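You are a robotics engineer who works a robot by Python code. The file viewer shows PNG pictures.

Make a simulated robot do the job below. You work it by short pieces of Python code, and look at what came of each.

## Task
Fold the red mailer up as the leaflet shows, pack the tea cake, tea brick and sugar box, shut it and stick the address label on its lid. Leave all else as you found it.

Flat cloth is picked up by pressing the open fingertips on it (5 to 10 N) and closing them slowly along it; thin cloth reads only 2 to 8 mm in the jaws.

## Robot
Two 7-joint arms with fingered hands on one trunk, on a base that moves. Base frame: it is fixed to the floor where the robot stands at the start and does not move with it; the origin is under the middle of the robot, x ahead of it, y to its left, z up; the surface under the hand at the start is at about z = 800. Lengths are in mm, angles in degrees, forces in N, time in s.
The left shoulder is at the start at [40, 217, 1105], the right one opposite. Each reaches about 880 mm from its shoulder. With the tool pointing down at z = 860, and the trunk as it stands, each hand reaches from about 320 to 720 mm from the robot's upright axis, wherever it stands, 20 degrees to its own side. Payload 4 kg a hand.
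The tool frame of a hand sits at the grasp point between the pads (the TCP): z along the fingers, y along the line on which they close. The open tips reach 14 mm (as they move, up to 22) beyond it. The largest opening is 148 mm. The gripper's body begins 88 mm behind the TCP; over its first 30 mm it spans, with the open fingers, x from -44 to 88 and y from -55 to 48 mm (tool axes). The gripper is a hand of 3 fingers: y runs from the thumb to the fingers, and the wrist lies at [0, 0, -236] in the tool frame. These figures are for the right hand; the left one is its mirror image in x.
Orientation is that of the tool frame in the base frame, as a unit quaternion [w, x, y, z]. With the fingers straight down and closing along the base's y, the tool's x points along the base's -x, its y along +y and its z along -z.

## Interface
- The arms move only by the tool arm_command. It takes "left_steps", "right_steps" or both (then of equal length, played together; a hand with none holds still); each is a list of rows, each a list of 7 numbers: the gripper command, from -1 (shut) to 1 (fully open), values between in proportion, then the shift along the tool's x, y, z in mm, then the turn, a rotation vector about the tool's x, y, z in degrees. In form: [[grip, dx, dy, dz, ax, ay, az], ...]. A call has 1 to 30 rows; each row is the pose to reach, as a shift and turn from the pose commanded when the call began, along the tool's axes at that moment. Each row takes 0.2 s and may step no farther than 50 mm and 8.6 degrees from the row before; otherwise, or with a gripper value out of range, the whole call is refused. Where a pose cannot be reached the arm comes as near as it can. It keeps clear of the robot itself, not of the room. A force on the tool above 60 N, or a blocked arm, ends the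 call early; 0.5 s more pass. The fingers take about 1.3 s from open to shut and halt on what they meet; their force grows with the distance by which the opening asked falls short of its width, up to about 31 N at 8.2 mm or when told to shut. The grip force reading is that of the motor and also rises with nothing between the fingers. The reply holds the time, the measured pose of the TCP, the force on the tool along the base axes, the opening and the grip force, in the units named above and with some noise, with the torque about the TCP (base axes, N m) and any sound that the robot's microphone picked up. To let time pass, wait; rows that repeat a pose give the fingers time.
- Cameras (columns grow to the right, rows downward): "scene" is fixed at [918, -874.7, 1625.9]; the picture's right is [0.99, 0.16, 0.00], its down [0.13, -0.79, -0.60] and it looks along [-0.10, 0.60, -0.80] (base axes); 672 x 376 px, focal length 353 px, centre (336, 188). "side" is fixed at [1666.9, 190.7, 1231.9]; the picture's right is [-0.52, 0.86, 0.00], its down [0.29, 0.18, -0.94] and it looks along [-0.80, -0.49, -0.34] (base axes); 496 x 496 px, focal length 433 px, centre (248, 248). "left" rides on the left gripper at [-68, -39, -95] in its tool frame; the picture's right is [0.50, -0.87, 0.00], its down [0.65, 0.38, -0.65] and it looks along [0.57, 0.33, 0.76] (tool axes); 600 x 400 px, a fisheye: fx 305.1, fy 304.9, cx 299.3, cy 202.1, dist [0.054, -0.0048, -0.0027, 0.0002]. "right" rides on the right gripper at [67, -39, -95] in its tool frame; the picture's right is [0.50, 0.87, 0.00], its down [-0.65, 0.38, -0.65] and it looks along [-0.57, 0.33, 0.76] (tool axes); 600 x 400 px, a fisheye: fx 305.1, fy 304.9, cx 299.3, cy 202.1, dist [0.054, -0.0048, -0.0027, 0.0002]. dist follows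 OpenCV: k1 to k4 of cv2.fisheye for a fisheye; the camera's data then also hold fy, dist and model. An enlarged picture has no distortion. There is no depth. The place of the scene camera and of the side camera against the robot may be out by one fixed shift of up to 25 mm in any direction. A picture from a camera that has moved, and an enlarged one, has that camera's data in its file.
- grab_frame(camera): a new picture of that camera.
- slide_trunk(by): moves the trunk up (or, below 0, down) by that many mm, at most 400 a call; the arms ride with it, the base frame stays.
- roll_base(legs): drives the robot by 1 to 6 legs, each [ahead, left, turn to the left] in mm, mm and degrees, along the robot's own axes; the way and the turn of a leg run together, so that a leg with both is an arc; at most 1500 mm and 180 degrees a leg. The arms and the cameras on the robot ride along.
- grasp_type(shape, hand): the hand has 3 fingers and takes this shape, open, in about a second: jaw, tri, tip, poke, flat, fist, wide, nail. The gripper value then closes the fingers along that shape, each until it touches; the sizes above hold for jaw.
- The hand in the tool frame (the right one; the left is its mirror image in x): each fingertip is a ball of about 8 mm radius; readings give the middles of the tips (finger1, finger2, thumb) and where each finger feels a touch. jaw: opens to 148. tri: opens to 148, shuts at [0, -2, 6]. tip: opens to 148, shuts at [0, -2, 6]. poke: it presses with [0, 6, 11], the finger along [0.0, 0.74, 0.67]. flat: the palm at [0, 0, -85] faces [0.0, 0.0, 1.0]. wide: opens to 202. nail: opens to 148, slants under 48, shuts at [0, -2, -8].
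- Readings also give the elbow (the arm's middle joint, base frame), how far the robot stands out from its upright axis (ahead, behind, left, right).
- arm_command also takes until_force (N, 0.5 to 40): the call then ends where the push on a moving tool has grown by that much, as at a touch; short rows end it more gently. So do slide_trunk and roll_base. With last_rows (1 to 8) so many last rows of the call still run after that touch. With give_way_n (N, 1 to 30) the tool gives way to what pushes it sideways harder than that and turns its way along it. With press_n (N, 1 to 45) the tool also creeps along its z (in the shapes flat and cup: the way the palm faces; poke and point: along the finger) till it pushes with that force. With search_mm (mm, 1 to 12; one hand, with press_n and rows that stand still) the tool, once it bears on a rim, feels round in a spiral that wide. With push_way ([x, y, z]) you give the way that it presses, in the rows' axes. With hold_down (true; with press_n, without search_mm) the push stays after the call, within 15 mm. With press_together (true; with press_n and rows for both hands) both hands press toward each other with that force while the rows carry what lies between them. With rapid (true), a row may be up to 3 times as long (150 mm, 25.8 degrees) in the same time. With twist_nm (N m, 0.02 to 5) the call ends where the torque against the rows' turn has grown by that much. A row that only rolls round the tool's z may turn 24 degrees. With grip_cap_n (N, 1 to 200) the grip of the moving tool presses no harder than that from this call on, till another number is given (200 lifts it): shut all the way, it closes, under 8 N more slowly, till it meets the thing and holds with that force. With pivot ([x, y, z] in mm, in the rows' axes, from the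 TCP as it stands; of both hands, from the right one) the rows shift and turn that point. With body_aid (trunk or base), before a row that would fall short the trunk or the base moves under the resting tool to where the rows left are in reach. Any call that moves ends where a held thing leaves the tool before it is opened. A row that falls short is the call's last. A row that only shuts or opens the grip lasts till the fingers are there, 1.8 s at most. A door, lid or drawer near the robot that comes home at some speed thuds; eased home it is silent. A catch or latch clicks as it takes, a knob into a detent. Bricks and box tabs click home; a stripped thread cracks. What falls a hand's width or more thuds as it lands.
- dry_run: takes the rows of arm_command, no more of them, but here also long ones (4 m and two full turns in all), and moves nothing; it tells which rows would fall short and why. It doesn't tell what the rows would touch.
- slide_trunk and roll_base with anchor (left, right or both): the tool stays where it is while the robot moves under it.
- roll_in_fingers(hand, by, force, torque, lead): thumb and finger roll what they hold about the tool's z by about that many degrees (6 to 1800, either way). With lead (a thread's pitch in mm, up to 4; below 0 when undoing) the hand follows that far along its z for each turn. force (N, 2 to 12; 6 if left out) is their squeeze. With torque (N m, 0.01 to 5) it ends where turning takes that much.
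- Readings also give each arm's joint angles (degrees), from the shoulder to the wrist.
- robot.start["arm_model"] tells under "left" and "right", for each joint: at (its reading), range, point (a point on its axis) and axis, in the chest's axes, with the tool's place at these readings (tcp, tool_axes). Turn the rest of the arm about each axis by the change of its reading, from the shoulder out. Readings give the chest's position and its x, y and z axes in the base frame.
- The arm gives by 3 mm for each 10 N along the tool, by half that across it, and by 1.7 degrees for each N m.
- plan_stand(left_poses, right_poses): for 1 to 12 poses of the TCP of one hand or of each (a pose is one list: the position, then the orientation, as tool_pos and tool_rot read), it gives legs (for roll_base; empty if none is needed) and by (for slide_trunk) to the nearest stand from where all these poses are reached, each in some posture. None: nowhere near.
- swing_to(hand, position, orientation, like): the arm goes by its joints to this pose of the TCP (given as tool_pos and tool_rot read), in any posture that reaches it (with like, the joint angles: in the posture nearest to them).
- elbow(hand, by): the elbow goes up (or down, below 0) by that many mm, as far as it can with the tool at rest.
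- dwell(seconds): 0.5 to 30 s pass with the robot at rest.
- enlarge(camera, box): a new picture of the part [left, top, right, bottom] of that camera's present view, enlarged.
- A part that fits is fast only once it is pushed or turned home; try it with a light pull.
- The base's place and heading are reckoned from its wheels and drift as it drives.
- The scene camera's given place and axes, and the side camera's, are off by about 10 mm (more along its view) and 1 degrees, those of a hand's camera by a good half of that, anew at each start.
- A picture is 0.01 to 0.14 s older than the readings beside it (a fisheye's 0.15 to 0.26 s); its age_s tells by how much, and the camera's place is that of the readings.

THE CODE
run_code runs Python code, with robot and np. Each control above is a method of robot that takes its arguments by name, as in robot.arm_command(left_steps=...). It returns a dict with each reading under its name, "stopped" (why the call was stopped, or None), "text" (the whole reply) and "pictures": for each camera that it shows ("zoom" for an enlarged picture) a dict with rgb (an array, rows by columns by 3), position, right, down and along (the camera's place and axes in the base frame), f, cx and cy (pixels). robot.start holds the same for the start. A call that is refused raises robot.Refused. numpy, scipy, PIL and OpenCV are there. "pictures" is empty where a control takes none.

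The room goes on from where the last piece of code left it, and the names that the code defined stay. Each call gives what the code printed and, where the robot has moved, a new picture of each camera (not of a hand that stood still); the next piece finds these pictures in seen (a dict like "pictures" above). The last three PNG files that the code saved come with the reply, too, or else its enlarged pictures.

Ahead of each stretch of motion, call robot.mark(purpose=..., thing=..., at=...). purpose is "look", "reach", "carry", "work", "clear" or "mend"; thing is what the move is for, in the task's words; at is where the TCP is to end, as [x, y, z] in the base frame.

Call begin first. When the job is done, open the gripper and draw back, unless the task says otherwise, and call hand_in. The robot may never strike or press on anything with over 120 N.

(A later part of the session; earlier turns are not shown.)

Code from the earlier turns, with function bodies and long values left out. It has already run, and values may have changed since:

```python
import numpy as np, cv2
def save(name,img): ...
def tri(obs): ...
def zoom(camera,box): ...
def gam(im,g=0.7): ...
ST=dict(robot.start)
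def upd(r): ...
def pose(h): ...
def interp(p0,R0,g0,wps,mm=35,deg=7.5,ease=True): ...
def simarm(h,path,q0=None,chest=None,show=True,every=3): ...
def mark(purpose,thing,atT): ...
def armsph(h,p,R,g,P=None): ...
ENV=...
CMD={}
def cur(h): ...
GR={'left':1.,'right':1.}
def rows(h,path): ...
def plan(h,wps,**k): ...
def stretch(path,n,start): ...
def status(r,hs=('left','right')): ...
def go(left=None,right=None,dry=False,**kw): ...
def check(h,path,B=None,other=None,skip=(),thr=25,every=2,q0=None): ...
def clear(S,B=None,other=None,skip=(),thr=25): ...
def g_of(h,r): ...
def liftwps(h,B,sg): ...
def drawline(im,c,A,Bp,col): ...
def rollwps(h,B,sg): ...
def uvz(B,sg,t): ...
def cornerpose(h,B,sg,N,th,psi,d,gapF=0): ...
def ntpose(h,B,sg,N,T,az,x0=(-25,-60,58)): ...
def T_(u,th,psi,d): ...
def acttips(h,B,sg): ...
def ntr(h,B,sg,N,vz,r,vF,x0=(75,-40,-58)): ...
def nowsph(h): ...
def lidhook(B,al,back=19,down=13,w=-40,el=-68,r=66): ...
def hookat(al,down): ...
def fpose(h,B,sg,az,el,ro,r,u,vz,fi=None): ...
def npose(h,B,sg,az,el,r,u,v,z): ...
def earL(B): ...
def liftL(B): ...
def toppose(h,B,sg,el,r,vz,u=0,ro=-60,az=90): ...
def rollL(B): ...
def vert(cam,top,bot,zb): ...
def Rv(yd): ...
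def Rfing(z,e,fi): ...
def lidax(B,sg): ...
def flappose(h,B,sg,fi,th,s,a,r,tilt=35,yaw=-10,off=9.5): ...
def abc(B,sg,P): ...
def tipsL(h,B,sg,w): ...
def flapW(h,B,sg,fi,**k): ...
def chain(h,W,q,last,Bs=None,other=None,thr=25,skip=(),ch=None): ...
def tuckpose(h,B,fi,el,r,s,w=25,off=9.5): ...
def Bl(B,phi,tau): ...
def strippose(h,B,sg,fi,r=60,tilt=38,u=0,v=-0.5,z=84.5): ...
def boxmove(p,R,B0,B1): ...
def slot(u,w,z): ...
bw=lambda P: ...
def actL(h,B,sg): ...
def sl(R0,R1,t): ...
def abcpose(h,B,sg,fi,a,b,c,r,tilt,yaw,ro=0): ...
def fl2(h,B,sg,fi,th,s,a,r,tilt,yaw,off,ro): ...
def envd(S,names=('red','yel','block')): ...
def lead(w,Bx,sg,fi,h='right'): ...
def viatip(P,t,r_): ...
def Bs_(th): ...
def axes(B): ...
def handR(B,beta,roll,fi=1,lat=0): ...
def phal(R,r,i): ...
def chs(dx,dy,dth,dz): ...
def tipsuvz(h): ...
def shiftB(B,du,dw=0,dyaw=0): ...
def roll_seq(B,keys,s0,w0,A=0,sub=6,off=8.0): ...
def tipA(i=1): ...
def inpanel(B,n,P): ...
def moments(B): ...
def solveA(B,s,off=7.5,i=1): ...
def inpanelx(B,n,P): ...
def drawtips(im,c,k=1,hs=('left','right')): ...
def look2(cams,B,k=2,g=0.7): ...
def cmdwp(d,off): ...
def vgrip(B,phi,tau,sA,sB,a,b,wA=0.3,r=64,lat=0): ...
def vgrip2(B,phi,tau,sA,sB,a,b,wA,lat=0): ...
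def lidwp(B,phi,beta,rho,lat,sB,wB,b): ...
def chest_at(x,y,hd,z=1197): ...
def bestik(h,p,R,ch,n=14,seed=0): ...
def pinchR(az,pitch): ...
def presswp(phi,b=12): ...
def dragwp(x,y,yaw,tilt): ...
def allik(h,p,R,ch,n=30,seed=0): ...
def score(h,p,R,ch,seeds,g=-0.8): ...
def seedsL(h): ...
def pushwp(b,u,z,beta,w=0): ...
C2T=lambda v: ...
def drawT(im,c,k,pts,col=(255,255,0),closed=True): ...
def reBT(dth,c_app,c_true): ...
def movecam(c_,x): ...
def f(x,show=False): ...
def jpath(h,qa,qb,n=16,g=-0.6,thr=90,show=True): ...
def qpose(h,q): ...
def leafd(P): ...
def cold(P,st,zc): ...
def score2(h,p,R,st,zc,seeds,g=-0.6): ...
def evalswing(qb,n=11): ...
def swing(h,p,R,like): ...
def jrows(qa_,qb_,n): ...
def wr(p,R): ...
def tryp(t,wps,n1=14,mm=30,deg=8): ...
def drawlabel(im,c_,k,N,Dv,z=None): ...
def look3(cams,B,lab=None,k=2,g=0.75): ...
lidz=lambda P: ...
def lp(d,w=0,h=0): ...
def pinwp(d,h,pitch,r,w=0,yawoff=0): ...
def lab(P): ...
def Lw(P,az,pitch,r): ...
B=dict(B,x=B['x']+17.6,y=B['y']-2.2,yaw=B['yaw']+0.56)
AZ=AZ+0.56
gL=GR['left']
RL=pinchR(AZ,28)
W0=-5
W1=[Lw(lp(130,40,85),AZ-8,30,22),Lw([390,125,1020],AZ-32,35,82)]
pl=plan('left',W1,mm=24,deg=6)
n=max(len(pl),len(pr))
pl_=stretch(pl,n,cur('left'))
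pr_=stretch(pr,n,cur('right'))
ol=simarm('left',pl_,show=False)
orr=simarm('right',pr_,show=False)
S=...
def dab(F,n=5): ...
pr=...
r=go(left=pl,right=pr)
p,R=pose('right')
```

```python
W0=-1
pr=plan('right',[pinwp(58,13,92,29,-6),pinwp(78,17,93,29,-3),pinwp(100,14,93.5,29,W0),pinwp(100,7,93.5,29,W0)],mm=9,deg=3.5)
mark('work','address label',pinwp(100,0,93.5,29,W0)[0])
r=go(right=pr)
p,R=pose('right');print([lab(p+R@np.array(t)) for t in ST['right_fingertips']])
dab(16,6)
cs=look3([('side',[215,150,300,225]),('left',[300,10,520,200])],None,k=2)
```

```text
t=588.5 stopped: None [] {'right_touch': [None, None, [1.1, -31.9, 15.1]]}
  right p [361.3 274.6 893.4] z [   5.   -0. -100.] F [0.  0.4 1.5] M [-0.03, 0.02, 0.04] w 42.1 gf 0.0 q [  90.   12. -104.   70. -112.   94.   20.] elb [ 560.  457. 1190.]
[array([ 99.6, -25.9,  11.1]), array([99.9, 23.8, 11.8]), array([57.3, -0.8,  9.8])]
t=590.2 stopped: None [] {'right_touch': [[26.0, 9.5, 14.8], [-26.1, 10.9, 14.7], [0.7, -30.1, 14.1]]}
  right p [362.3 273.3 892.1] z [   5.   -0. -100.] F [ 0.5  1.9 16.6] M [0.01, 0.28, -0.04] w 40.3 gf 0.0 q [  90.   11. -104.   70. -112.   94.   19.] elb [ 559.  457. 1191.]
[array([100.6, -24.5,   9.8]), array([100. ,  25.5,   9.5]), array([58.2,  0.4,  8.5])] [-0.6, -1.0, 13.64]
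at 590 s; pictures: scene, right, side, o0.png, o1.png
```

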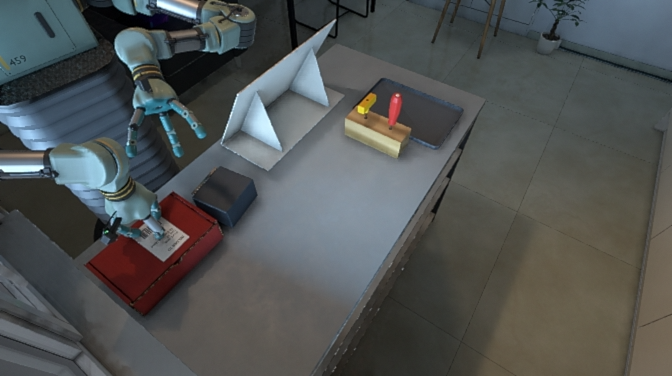

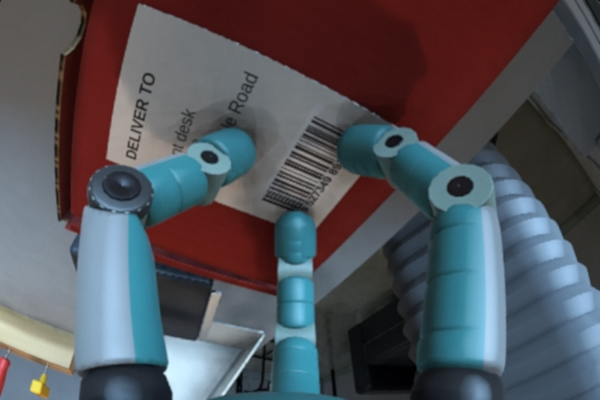

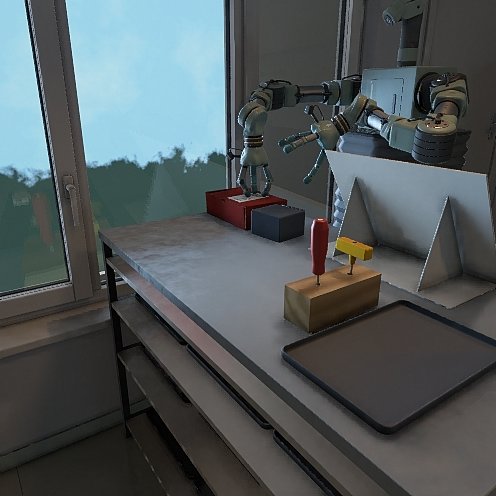

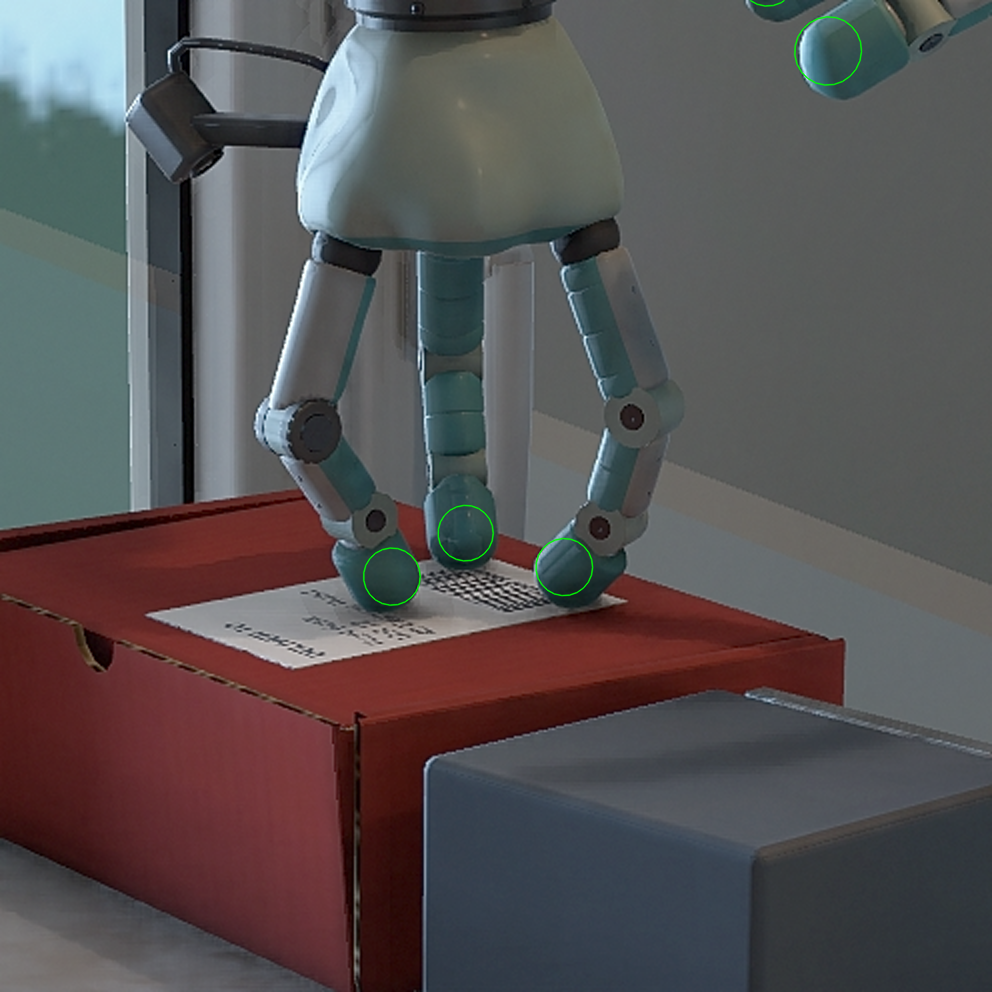

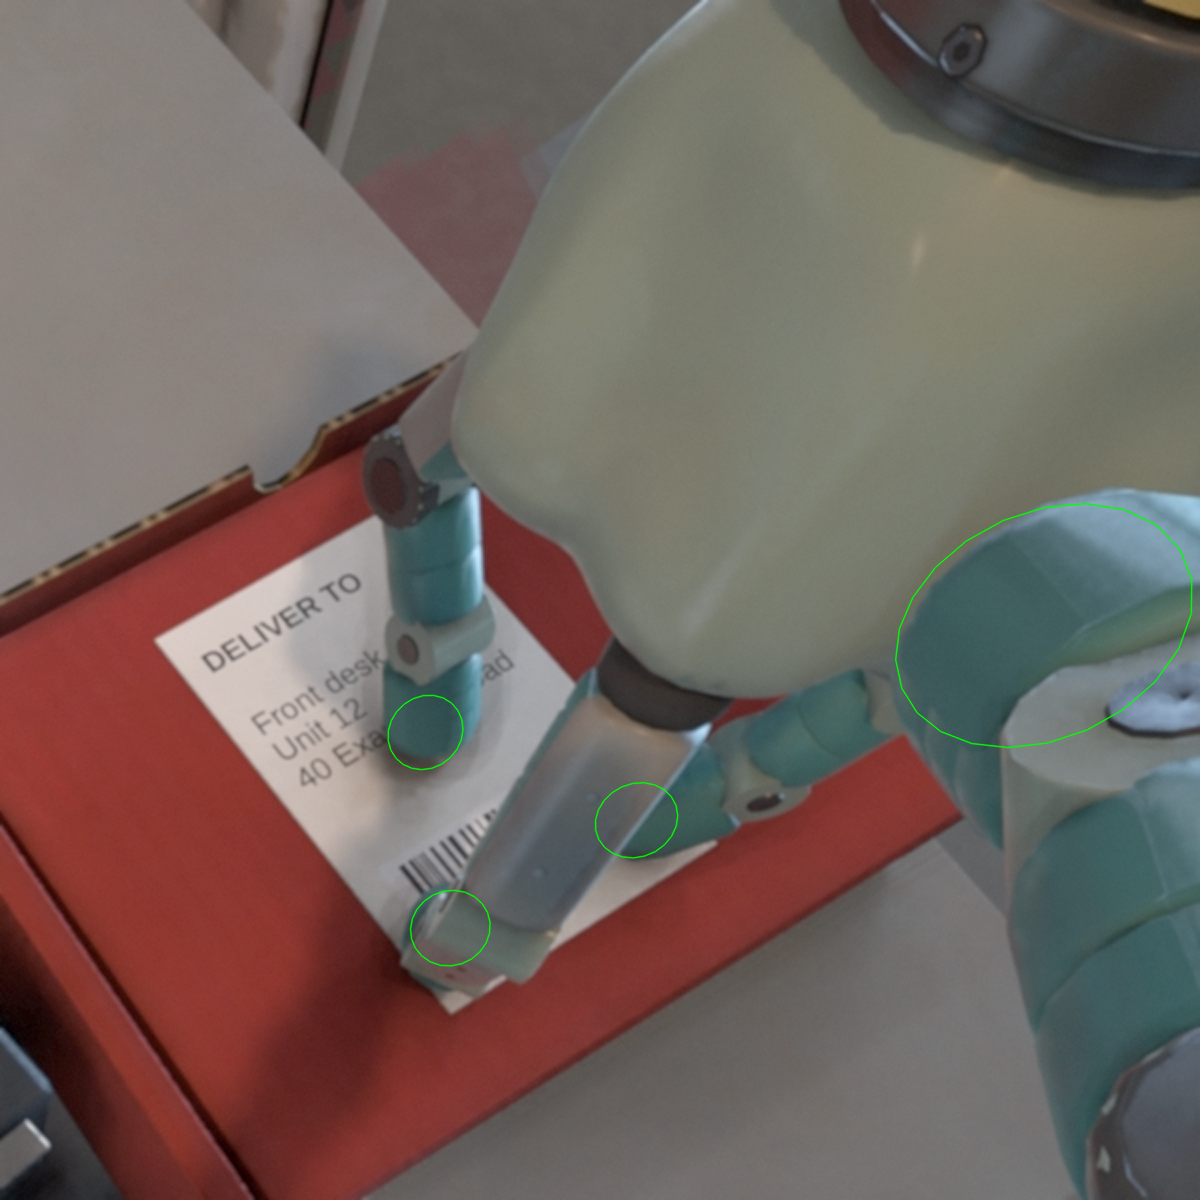

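```python
p,R=pose('right')
R2=pinwp(100,0,90.5,29,W0)[1]
pr=interp(p,R,GR['right'],[(p,R2,GR['right'])],deg=1,ease=False);pr=pr+[pr[-1]]*1
mark('work','address label',p)
r=go(right=pr,press_n=14);print(ST.get('right_touch'))
pr=plan('right',[pinwp(100,12,90.5,29,W0),pinwp(101,15,90.5,18,W0),pinwp(102,14,90.5,10,W0),pinwp(102,7,90.5,10,W0)],mm=7,deg=3.5)
mark('work','address label',pinwp(102,0,90.5,10,W0)[0])
r=go(right=pr)
p,R=pose('right');print([lab(p+R@np.array(t)) for t in ST['right_fingertips']])
dab(12,5)
cs=look3([('side',[215,150,300,225])],None,k=2)
```

```text
t=591.7 stopped: None [] {'right_touch': [[22.8, 16.7, 15.1], [-21.9, 16.6, 15.5], [0.9, -31.6, 15.1]]}
  right p [362.6 274.1 891.5] z [   2.   -0. -100.] F [ 1.3  0.1 14.8] M [0.05, -0.01, -0.02] w 41.5 gf 0.1 q [  90.   13. -104.   73. -113.   92.   23.] elb [ 560.  460. 1192.]
[[22.8, 16.7, 15.1], [-21.9, 16.6, 15.5], [0.9, -31.6, 15.1]]
t=594.0 stopped: None [] {}
  right p [372.1 275.3 894.9] z [   1.    0. -100.] F [ 0.  -0.1 -0.5] M [-0.0, 0.01, -0.03] w 3.9 gf 0.0 q [  90.   14. -104.   78. -114.   92.   25.] elb [ 565.  470. 1195.]
[array([101.1,  -9.4,  12.3]), array([101.1,   5.8,  12.2]), array([86.8, -1.2, 12.3])]
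t=595.7 stopped: None [] {'right_touch': [[5.3, 7.8, 13.8], [-4.6, 6.6, 13.7], [-1.0, -9.8, 14.6]]}
  right p [373.3 273.5 892.1] z [   1.    0. -100.] F [ 1.3  1.9 13.9] M [-0.0, -0.07, -0.04] w 4.5 gf 0.1 q [  90.   14. -104.   77. -114.   92.   25.] elb [ 565.  468. 1190.]
[array([102.4,  -8.2,  10.4]), array([102.1,   6.5,   9.8]), array([88.1,  0.6,  9.5])] [-1.33, -0.75, 10.87]
at 596 s; pictures: scene, right, side, o0.png
```

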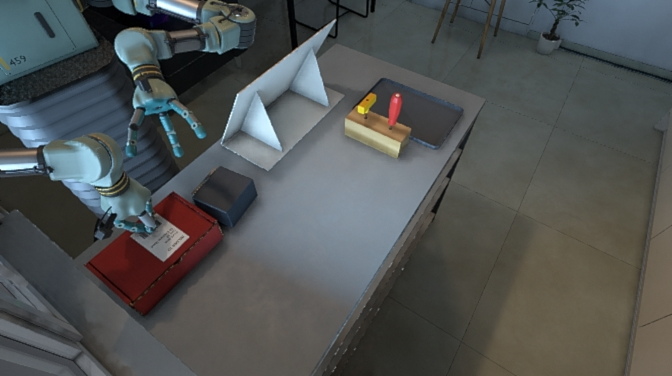

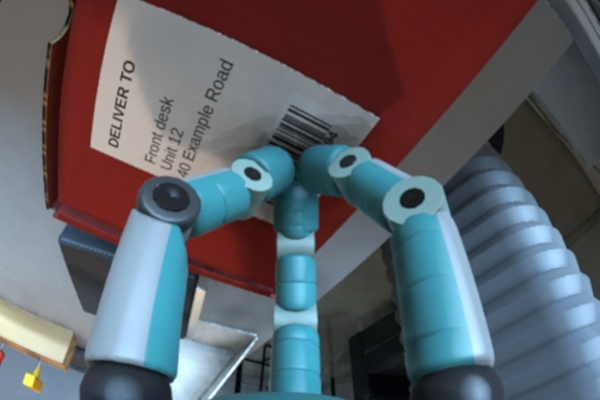

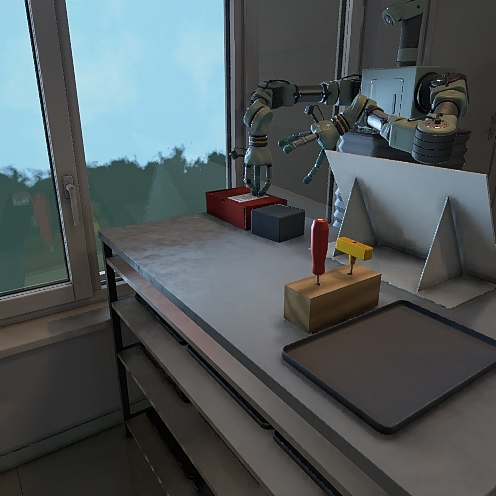

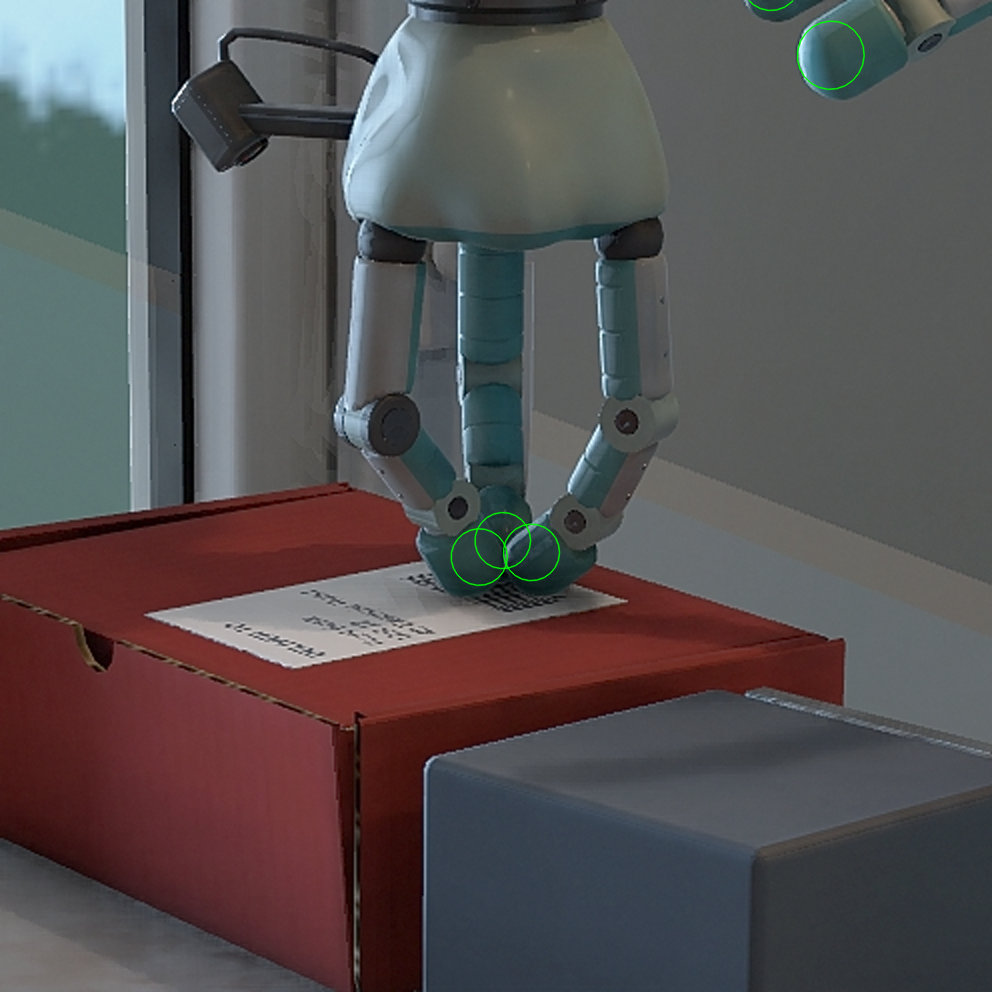

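```python
pr=plan('right',[pinwp(100,13,90.5,10,0),pinwp(62,19,90.5,10,-1),pinwp(23,15,90.5,10,-2),pinwp(23,7,90.5,10,-2)],mm=13,deg=3.5)
o=simarm('right',pr,show=False);print(o[-1][0].round(),max(x[1] for x in o))
mark('work','address label',pinwp(23,0,90.5,10,-2)[0])
r=go(right=pr)
p,R=pose('right');print([lab(p+R@np.array(t)) for t in ST['right_fingertips']])
dab(12,5)
cs=look3([('side',[215,150,300,225])],None,k=2)
```

```text
[  88.    1. -105.   41. -108.   95.    1.] 0.2690011959608828
t=598.4 stopped: None [] {}
  right p [292.2 278.2 892. ] z [   1.   -0. -100.] F [ 0.7 -0.3  0.1] M [-0.03, -0.0, -0.03] w 4.4 gf 0.0 q [  88.    2. -105.   43. -108.   94.    3.] elb [ 548.  395. 1183.]
[array([ 21.2, -12.5,  11.3]), array([20.7,  5.5, 11.1]), array([ 5.4, -3. , 11.6])]
t=600.1 stopped: None [] {'right_touch': [None, None, [1.1, -5.9, 10.8]]}
  right p [293.6 279.  889.3] z [   1.   -0. -100.] F [-1.   0.5 10.3] M [0.03, 0.03, -0.03] w 6.9 gf 10.8 q [  88.    1. -105.   43. -108.   94.    3.] elb [ 546.  388. 1178.]
[array([21. , -9.9, 10.9]), array([21. ,  2.7, 10.4]), array([ 9.2, -4.3, 10.7])] [-0.38, 0.2, 9.67]
at 600 s; pictures: scene, right, side, o0.png
```

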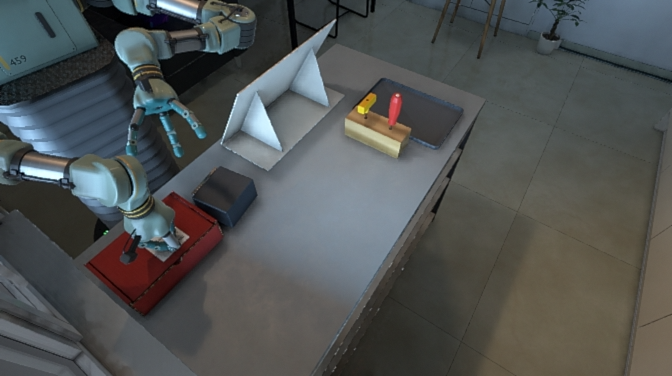

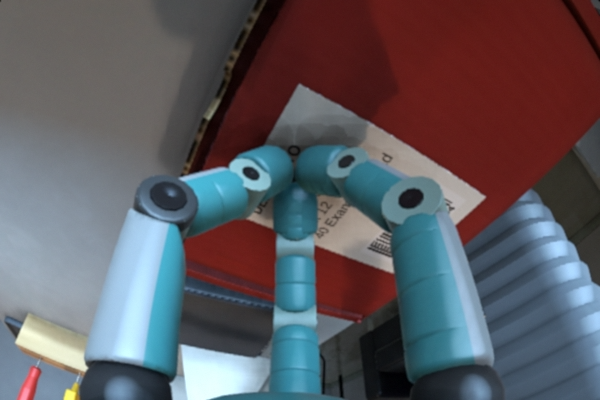

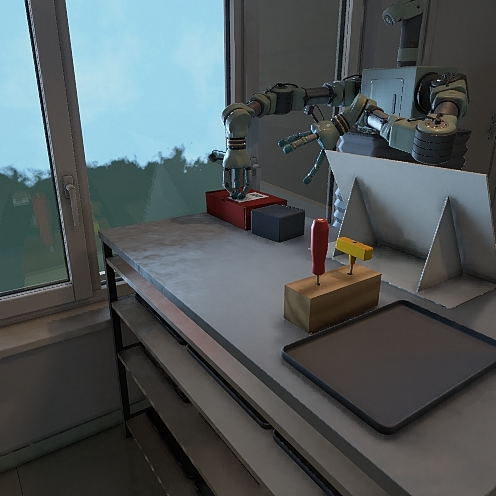

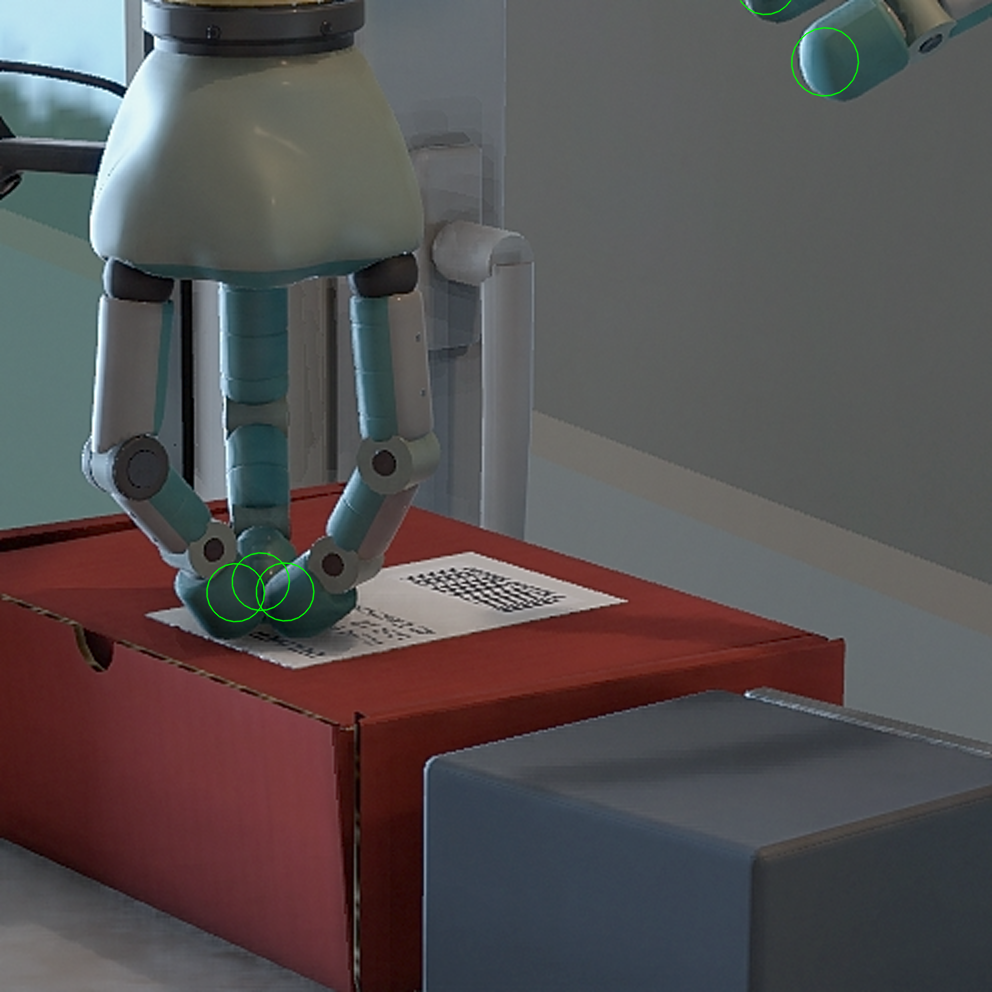

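```python
p,R=pose('right')
Rend=pinwp(0,0,80,29)[1]
pr=plan('right',[(p+[0,0,22],R,g_of('right',14)),(p+[2,-2,70],R,g_of('right',45)),(np.array([310,262,1110.]),Rend,1.0)],mm=28,deg=5)
o=check('right',pr,B,nowsph('left'),skip=('leaflet','shelves'),thr=60,every=2)
t=robot.dry_run(right_steps=rows('right',pr))['text'];print(t)
if 'every row is in reach' in t:
    mark('clear','address label',[310,262,1110.])
    r=go(right=pr)
    cs=look3([('side',[200,160,310,240]),('scene',[70,170,240,330]),('right',None)],None,k=2)
```

```text
0 [294. 279. 906.] [  89.    2. -105.   43. -108.   95.    2.] elb [ 545.  389. 1188.]  lid/tip1:17 tuck/tipT:26 front/th:30 wall/elbow:54
2 [296. 277. 961.] [  95.    3. -105.   46. -107.  100.    1.] elb [ 546.  395. 1225.]  wall/elbow:48
4 [ 300.  273. 1017.] [ 100.    6. -103.   55. -108.  100.    7.] elb [ 554.  416. 1262.]  wall/elbow:27 other:tipT/f2:54
6 [ 305.  267. 1072.] [ 106.    8. -101.   61. -108.  102.   11.] elb [ 564.  426. 1297.]  wall/elbow:17 other:tipT/tip2:43
8 [ 310.  262. 1110.] [ 110.    9. -100.   64. -108.  102.   12.] elb [ 573.  430. 1321.]  wall/elbow:13
every row is in reach
right fingertips at the last pose, as now bent (base frame): [[478.0, -530.0, 1099.0], [483.0, -518.0, 1099.0], [491.0, -529.0, 1101.0]]
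t=602.5 stopped: None [] {}
  right p [ 311.4  262.6 1104.5] z [-17.   1. -99.] F [-0.7  0.3 -0.3] M [0.0, 0.02, 0.0] w 134.5 gf 0.1 q [ 110.    9. -101.   66. -108.  102.   14.] elb [ 574.  434. 1323.]
at 603 s; pictures: scene, right, side, o0.png, o1.png, o2.png
```

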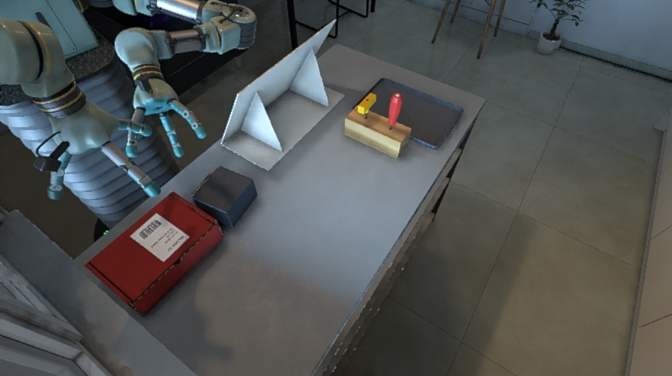

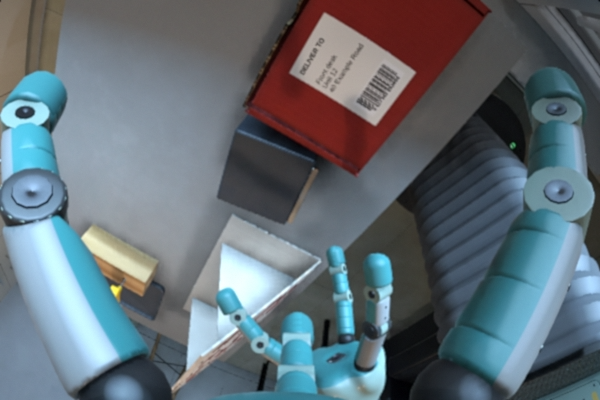

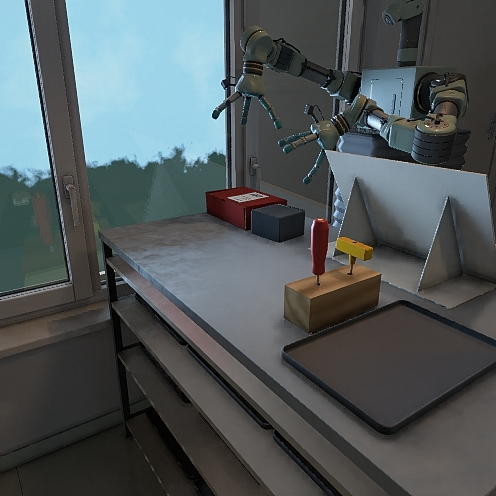

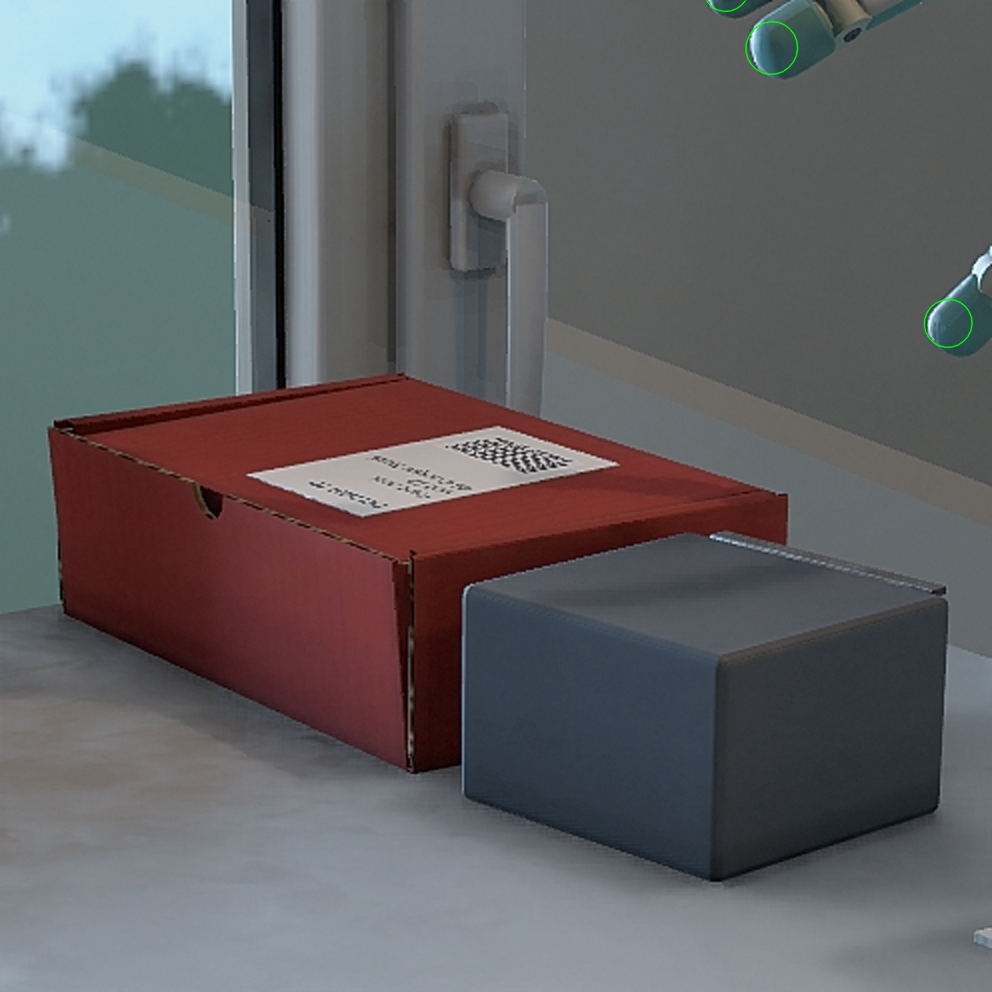

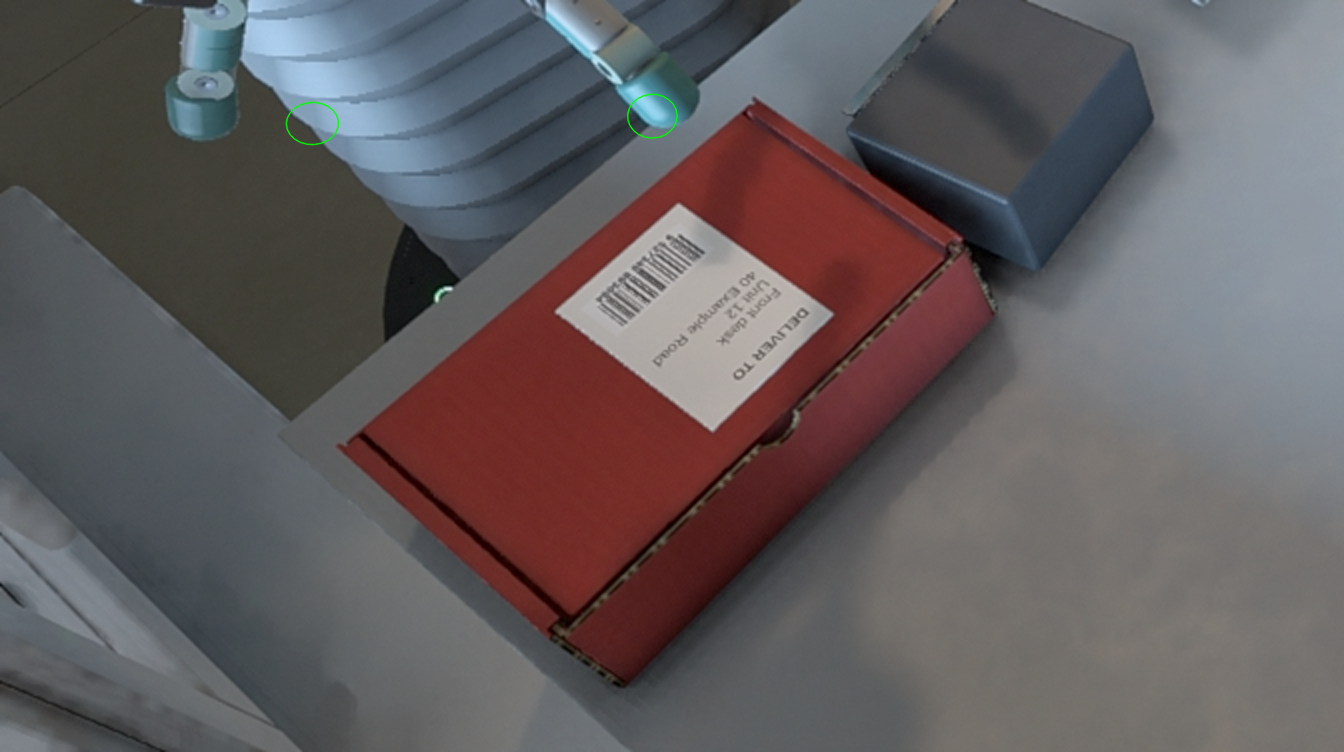

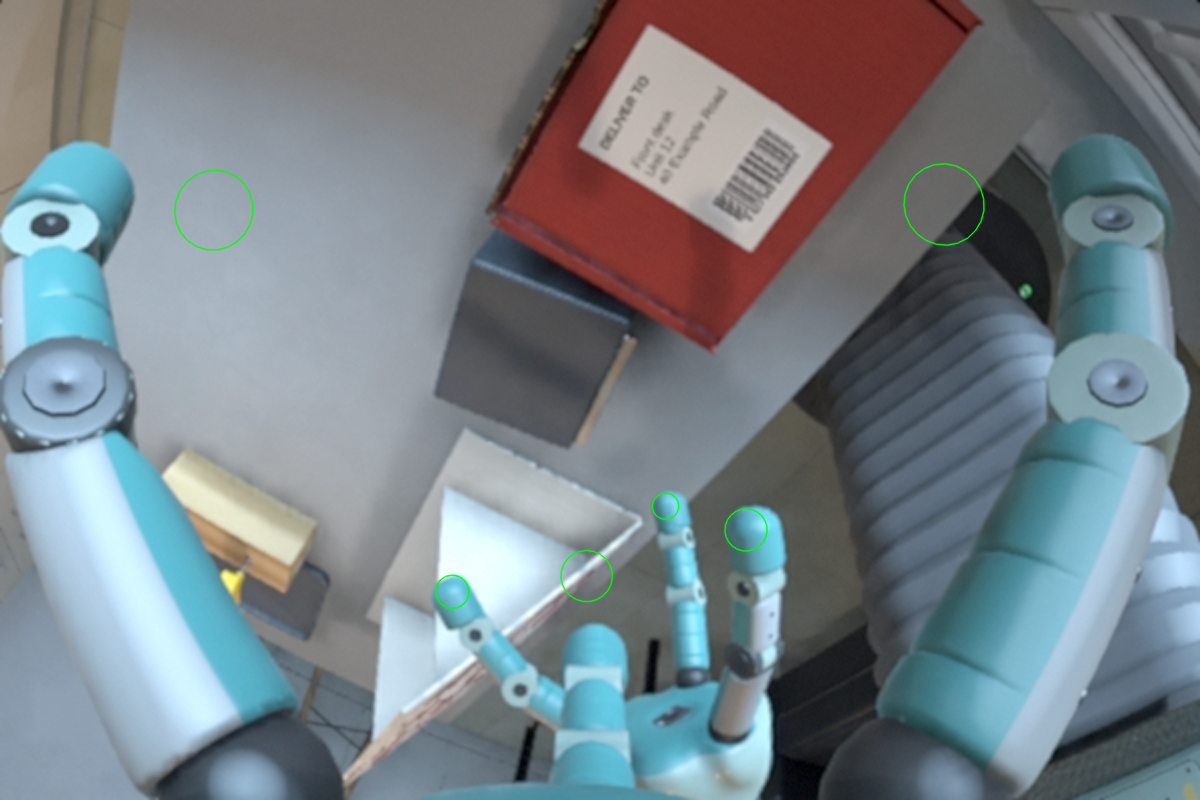

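```python
sd,sc,rc=cs
for nm,a,b in (('farL',(246,474),(712,432)),('farR',(362,517),(833,314)),('nearR',(620,464),(679,204)),('nearL',(498,426),(555,312))):
    P,res=tri([(sd,a[0]/2,a[1]/2),(sc,b[0]/2,b[1]/2)]);print(nm,lab(P),res.round(1))
s0=robot.start['pictures']
print(s0.keys())
n1=robot.grab_frame(camera='scene')['pictures']['scene']['rgb'];n2=robot.grab_frame(camera='side')['pictures']['side']['rgb']
save('cmp1.png',np.ascontiguousarray(cv2.resize(np.vstack([gam(s0['scene']['rgb'],0.75),gam(n1,0.75)]),None,fx=1.6,fy=1.6,interpolation=cv2.INTER_CUBIC)))
save('cmp2.png',np.ascontiguousarray(cv2.resize(np.hstack([gam(s0['side']['rgb'],0.75),gam(n2,0.75)]),None,fx=1.6,fy=1.6,interpolation=cv2.INTER_CUBIC)))
z=zoom('side',[202,182,262,236]);save('z.png',np.ascontiguousarray(cv2.resize(gam(z['rgb'],0.6),None,fx=2,fy=2,interpolation=cv2.INTER_CUBIC)))
```

```text
farL [ -0.3 -37.4  -0.4] [0.3 0.3]
farR [ 1.4 38.7 -0.7] [0.5 0.5]
nearR [114.7  36.6  -0.4] [0.2 0.2]
nearL [113.4 -39.8  -0.5] [0.4 0.4]
dict_keys(['scene', 'right', 'left', 'side'])
at 603 s; pictures: cmp1.png, cmp2.png, z.png
```

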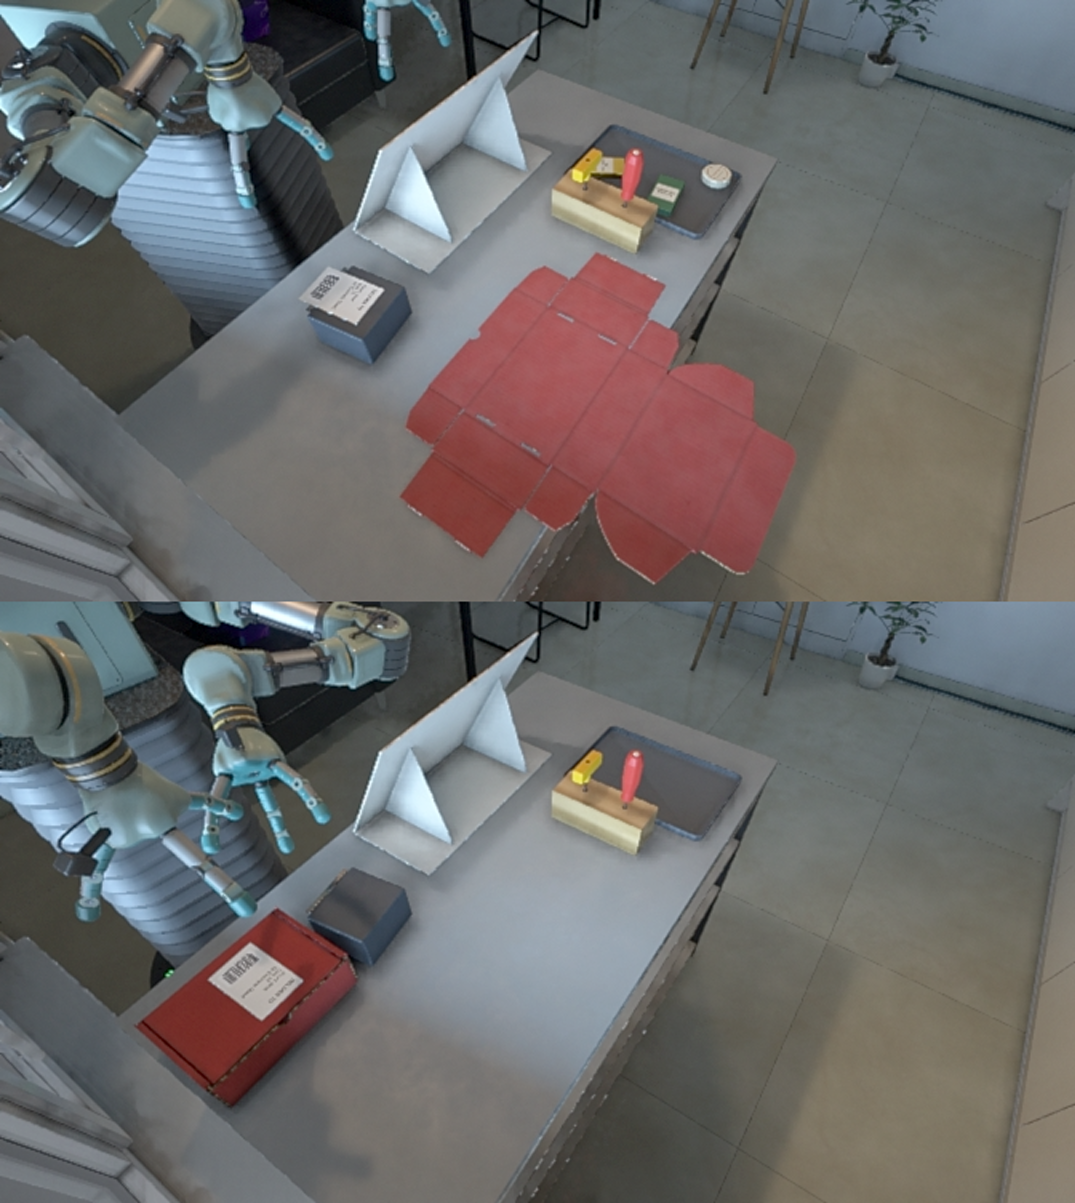

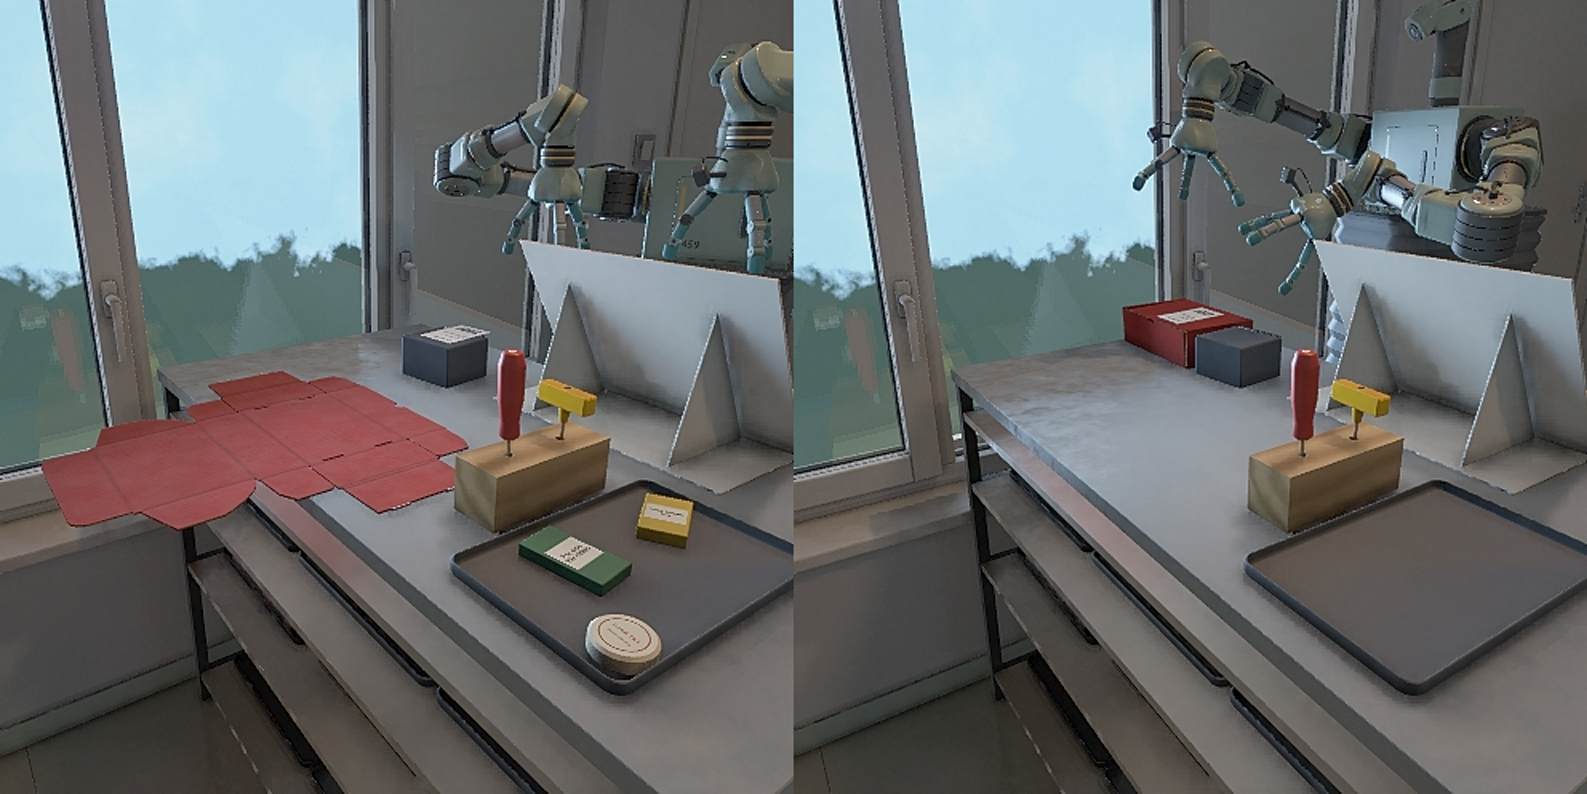

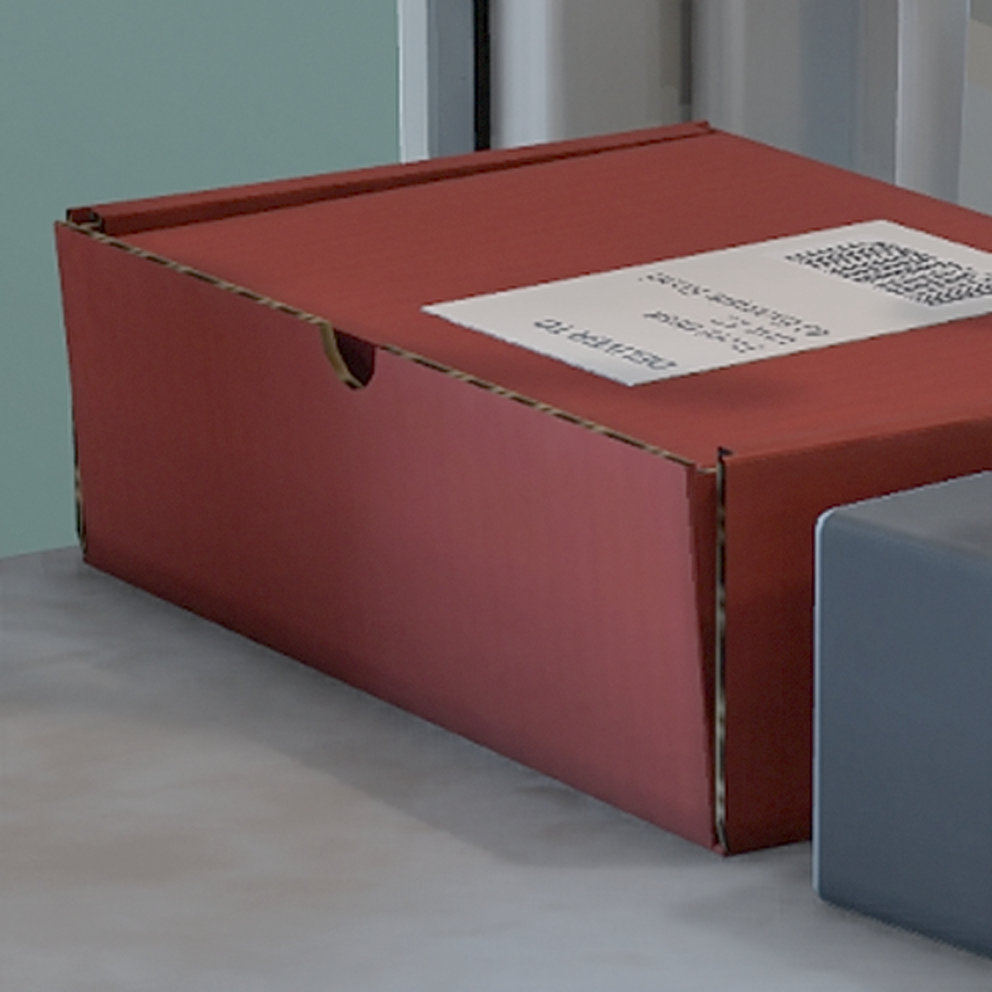

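```python
import os
print([(f,os.path.getsize(f)) for f in sorted(os.listdir('.'),key=os.path.getmtime) if f.endswith('.png')])
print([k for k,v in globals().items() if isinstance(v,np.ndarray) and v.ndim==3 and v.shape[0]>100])
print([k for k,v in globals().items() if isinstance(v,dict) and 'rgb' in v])
```

```text
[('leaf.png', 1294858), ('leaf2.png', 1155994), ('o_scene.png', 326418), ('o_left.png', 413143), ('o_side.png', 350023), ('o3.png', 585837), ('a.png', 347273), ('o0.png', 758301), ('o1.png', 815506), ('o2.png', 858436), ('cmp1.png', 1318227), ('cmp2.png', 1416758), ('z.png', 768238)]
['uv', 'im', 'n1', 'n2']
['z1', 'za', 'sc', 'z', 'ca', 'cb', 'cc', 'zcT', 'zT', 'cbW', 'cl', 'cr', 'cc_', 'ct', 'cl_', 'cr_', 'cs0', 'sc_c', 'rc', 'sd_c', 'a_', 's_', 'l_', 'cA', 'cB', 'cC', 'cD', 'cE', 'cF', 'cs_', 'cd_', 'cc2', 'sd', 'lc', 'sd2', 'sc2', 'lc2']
at 603 s; pictures: none, as the robot has not moved
```

```python
from PIL import Image
for f in ('leaf.png','leaf2.png'):
    im=Image.open(f);print(f,im.size);im.save('re_'+f)
```

```text
leaf.png (1376, 1055)
leaf2.png (1380, 990)
at 603 s; pictures: re_leaf.png, re_leaf2.png
```

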